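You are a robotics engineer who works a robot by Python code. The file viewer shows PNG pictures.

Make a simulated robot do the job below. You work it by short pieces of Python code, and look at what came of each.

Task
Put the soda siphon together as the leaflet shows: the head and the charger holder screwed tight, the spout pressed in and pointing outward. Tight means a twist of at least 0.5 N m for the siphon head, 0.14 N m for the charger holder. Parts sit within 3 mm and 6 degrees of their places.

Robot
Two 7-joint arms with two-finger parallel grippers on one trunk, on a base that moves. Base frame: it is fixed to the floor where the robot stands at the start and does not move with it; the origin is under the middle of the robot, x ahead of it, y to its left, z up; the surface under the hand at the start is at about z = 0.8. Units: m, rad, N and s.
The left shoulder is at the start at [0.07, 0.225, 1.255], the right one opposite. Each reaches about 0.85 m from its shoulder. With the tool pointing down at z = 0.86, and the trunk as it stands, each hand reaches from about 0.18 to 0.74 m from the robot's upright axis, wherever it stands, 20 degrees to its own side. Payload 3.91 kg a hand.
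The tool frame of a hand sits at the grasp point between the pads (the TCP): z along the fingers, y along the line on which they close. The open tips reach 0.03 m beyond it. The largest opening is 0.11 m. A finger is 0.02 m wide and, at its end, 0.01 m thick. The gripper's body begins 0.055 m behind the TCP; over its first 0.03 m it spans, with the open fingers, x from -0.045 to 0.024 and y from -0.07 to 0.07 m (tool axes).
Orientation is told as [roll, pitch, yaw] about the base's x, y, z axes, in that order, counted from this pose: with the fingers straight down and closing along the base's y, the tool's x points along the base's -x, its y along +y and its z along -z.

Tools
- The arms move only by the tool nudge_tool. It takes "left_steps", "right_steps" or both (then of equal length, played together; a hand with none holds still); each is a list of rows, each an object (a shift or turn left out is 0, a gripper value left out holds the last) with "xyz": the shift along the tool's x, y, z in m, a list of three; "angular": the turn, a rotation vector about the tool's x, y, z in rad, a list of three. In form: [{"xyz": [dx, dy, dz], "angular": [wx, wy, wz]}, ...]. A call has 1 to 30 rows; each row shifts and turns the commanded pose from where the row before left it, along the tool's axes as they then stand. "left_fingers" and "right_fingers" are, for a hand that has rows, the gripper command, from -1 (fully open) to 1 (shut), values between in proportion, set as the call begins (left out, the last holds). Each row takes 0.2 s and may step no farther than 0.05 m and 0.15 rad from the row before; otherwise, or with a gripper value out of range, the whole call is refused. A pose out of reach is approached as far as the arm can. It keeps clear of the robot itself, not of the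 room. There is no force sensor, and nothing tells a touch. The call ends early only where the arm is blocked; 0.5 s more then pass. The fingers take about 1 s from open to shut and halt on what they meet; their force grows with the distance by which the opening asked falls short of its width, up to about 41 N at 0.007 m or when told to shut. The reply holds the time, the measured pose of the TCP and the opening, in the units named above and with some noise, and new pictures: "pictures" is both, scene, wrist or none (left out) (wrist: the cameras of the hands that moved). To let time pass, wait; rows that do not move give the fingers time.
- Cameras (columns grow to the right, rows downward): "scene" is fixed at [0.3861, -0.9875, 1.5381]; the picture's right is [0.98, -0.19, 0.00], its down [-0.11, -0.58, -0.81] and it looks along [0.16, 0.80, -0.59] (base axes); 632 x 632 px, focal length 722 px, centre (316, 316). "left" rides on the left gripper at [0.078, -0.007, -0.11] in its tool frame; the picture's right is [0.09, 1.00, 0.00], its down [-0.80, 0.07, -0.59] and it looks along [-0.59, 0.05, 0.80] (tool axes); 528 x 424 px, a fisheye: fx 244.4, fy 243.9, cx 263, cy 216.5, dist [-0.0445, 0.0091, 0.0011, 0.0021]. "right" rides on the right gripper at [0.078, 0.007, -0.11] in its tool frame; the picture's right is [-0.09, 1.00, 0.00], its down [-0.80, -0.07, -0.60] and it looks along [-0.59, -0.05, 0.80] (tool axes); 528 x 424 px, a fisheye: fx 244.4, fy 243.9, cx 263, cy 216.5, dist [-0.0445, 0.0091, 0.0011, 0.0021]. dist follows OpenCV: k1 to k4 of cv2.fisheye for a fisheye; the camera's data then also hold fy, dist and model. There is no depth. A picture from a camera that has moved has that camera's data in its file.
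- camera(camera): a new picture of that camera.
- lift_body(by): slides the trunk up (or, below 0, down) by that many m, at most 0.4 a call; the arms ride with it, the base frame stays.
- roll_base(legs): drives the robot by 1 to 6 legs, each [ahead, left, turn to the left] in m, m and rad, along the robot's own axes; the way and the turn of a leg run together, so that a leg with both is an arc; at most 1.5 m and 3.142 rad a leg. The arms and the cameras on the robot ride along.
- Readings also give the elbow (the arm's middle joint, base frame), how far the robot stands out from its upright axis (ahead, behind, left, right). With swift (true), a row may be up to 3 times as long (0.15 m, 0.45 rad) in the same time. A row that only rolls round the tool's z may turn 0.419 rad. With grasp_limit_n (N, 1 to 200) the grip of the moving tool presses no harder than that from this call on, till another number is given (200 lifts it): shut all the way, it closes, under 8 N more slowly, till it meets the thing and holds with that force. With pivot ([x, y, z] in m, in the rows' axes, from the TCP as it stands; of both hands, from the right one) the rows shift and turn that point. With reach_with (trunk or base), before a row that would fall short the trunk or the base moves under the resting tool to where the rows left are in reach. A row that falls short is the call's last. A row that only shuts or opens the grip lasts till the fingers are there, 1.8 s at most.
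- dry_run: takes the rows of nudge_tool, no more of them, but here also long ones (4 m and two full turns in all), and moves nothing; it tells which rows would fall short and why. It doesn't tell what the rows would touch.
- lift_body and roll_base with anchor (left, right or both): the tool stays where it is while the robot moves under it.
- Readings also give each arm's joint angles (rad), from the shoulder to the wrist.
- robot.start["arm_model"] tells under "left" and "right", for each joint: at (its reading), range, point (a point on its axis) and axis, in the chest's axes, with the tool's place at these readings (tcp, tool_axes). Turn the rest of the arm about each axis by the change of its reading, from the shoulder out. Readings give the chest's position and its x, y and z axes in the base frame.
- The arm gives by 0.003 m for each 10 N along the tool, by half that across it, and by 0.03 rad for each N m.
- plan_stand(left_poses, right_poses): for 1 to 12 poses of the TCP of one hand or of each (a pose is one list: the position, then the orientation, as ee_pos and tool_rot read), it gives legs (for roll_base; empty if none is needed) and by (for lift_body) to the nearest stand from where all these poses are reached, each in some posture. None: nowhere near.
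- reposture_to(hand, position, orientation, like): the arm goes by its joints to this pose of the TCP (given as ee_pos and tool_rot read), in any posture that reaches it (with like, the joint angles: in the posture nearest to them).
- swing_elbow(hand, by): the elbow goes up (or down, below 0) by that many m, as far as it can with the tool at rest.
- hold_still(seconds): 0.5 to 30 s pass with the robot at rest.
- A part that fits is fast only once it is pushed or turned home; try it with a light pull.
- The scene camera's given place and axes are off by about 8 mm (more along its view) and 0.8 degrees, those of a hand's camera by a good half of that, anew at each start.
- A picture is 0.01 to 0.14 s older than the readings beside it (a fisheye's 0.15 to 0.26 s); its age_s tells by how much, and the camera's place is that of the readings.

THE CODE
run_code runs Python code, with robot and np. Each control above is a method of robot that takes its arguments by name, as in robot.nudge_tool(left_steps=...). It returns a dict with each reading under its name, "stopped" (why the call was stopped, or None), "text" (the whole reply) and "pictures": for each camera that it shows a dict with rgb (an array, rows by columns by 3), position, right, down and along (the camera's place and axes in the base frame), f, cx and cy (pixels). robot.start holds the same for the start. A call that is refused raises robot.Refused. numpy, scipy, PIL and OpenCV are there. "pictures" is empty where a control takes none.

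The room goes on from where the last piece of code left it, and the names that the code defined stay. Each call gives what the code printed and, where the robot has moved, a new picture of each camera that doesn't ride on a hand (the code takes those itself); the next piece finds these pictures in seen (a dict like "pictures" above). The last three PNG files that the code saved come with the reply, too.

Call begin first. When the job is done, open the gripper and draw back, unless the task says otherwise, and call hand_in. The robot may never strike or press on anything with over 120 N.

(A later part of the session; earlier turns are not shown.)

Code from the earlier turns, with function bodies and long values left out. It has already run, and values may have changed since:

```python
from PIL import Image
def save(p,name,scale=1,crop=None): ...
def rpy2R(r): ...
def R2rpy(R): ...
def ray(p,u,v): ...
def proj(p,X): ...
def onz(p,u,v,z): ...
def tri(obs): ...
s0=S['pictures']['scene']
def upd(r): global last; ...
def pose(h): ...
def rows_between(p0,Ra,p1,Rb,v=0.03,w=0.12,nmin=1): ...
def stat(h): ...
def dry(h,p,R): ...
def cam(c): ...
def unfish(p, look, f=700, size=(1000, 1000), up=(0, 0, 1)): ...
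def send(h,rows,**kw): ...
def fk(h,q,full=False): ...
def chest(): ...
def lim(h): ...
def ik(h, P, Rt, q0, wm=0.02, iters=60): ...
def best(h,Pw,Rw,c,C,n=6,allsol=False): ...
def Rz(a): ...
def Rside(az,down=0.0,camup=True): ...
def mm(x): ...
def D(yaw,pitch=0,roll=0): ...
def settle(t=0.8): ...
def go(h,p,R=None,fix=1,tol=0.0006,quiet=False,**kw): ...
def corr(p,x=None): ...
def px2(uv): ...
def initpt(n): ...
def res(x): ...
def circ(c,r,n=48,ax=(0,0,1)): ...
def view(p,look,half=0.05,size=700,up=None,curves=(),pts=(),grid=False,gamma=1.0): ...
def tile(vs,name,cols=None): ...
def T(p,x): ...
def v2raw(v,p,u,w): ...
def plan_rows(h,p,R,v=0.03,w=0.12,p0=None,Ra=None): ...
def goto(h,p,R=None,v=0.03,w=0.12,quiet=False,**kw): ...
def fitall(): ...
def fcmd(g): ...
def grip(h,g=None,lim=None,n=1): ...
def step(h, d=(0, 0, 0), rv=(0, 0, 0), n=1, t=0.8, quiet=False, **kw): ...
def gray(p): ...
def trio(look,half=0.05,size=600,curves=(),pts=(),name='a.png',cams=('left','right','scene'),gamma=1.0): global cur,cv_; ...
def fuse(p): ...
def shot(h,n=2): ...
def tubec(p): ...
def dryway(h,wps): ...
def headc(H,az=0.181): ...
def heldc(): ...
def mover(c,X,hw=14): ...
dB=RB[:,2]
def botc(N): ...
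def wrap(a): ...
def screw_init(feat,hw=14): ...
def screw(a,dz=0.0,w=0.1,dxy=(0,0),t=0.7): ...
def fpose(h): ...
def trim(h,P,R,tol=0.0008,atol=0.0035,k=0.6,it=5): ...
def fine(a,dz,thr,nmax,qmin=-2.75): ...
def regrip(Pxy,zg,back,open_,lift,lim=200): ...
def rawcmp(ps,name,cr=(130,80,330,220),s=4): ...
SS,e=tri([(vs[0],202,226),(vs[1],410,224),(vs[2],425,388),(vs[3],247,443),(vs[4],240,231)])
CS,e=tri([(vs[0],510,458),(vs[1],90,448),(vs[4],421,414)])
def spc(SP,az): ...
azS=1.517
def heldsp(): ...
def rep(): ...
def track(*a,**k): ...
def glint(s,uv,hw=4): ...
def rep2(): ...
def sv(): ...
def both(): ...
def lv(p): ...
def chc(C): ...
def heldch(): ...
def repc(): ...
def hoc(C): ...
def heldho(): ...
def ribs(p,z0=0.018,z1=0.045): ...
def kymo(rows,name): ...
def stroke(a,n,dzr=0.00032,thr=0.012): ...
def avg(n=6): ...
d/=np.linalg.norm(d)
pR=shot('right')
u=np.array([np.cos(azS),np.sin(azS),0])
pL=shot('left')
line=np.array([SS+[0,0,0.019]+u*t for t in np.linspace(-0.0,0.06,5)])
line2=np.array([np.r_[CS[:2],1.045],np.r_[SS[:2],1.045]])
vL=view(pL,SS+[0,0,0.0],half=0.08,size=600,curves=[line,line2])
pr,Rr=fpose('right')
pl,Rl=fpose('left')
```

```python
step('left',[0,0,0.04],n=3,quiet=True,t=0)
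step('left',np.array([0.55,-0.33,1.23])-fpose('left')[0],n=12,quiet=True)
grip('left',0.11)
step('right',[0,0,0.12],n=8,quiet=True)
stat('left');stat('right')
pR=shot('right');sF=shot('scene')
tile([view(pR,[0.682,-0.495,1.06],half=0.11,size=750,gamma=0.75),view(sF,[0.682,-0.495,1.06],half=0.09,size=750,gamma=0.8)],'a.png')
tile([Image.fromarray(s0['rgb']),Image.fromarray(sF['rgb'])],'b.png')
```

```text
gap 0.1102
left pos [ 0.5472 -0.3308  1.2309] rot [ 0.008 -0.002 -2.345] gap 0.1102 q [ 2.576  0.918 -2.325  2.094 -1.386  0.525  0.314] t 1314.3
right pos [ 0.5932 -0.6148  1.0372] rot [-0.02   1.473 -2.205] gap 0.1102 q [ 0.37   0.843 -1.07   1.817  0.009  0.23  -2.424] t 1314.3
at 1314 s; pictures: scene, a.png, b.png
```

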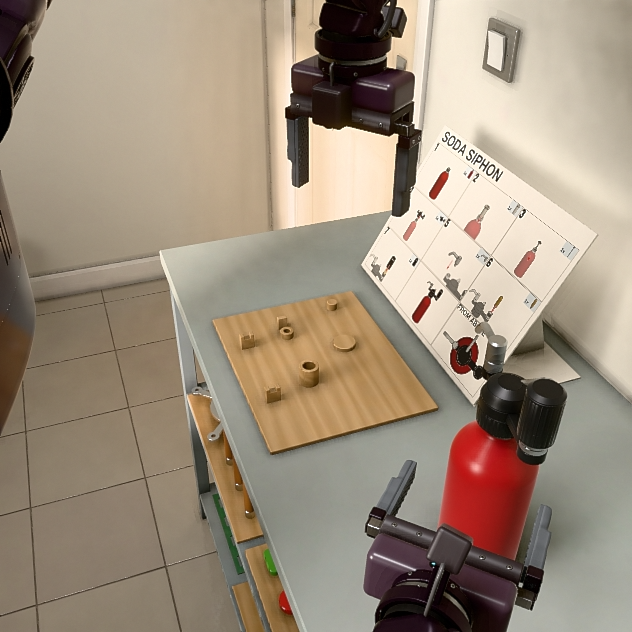

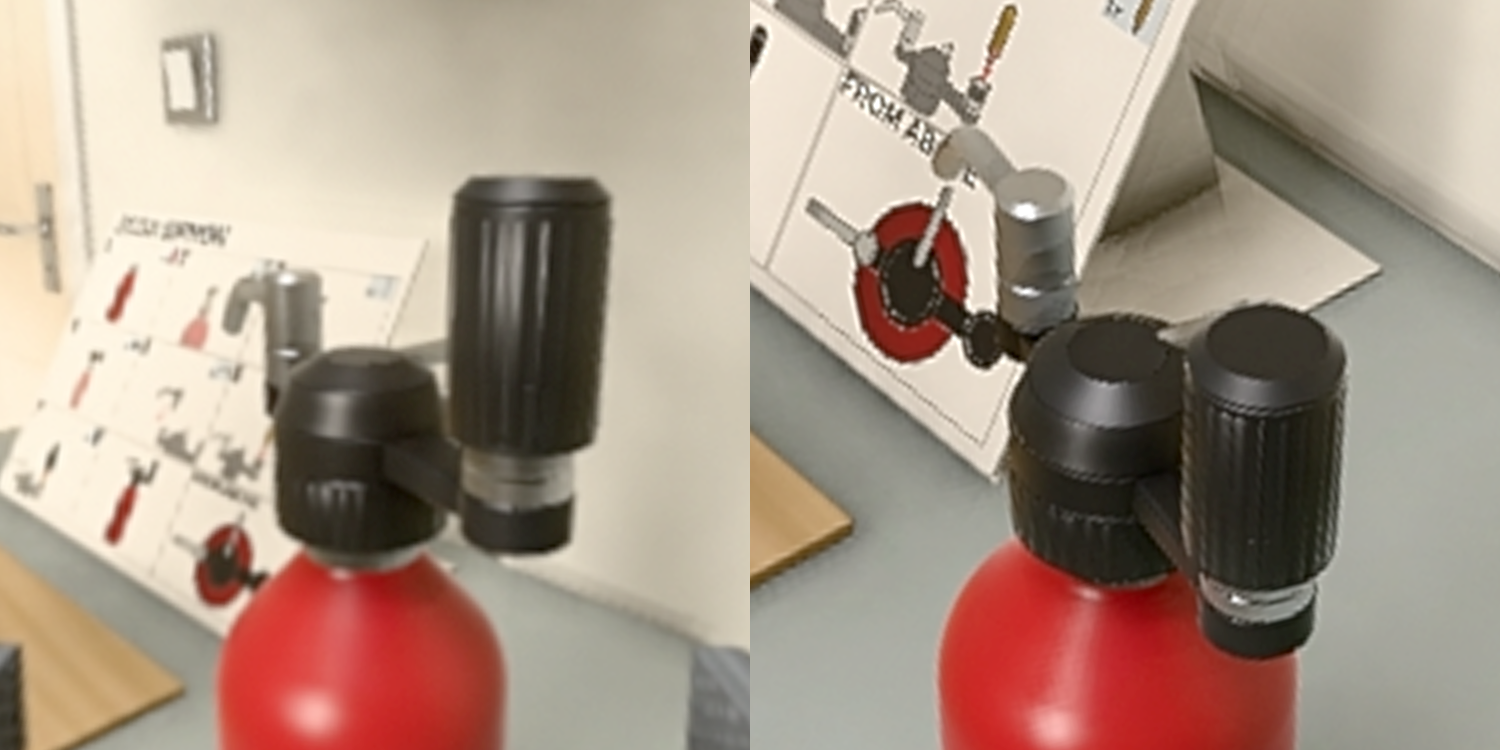

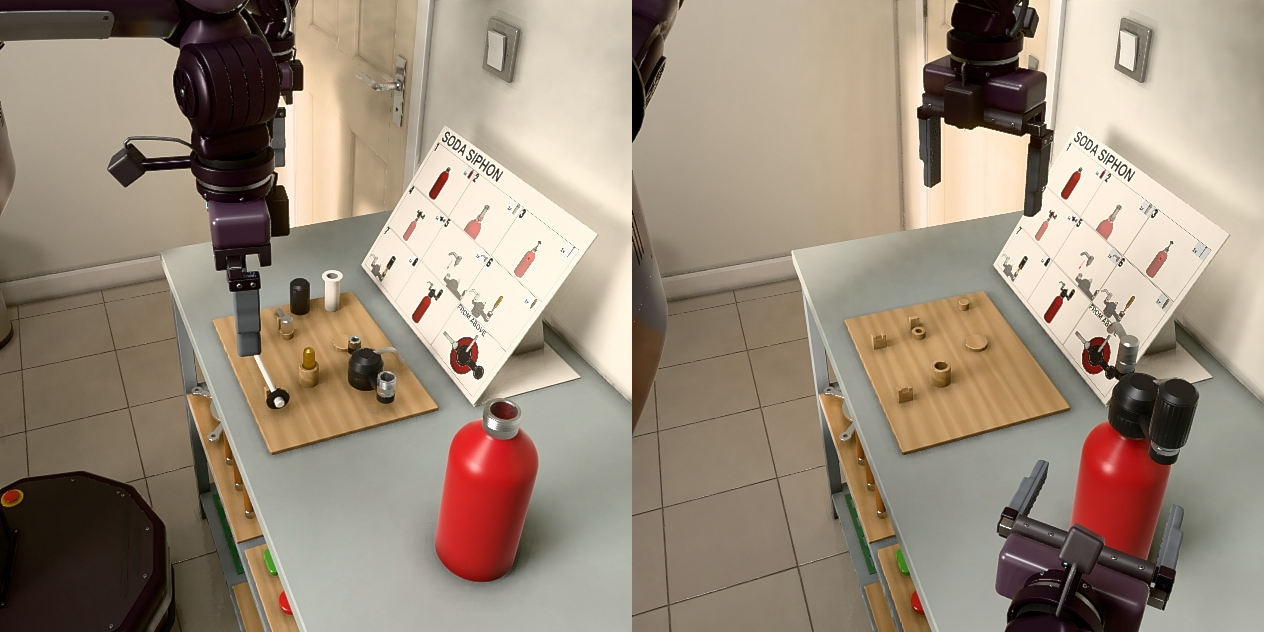

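```python
pr,Rr=fpose('right')
dryway('right',[(pr+d*0.09,Rr)])
step('right',d*0.09,n=6,quiet=True)
robot.hold_still(seconds=3)
stat('right');stat('left')
pR=shot('right');sF2=shot('scene')
tile([view(pR,[0.682,-0.495,0.99],half=0.21,size=750,gamma=0.8),view(sF2,[0.682,-0.495,0.98],half=0.19,size=750,gamma=0.8)],'a.png')
```

```text
1 every row is in reach
right pos [ 0.5402 -0.6859  1.0371] rot [-0.021  1.472 -2.209] gap 0.1102 q [ 0.215  1.114 -1.035  1.951  0.129  0.37  -2.388] t 1316.6
left pos [ 0.5475 -0.3334  1.2311] rot [ 0.008 -0.002 -2.345] gap 0.1102 q [ 2.576  0.916 -2.325  2.093 -1.386  0.527  0.314] t 1316.6
at 1320 s; pictures: scene, a.png
```

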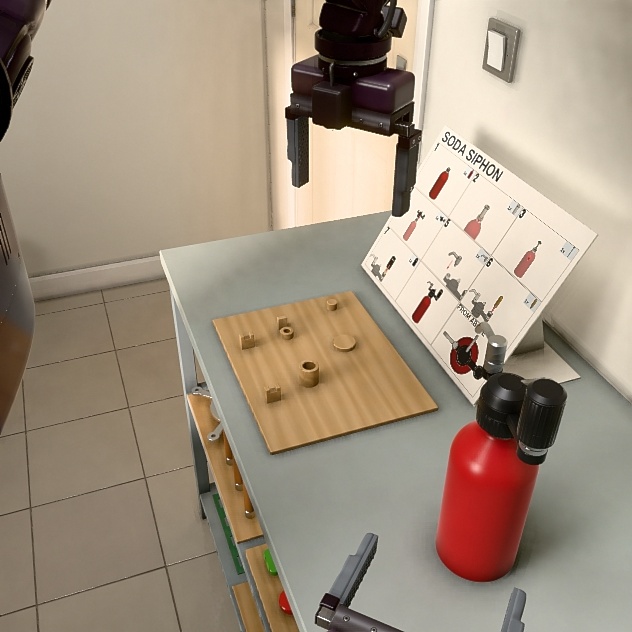

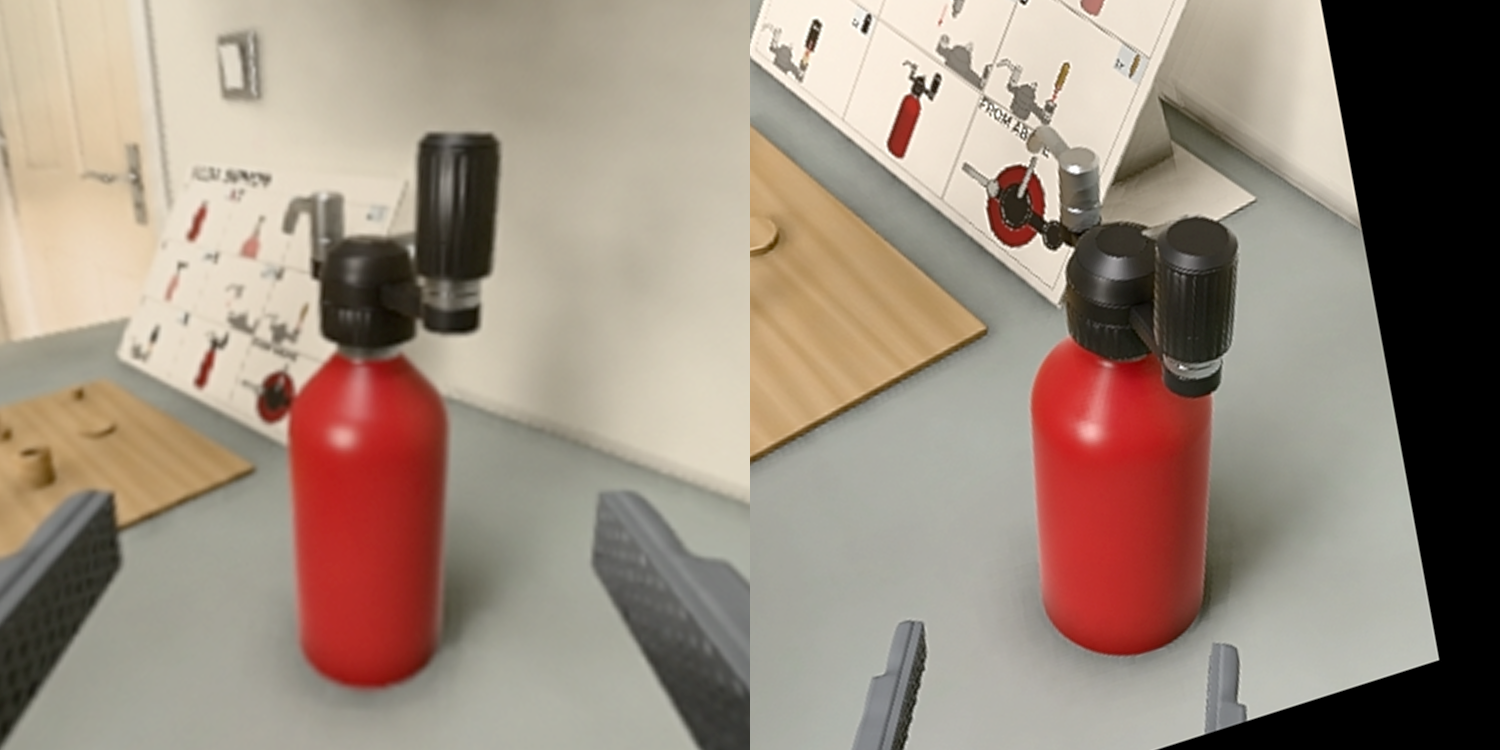

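Request:
hand_in()

```text
Handed in.
```

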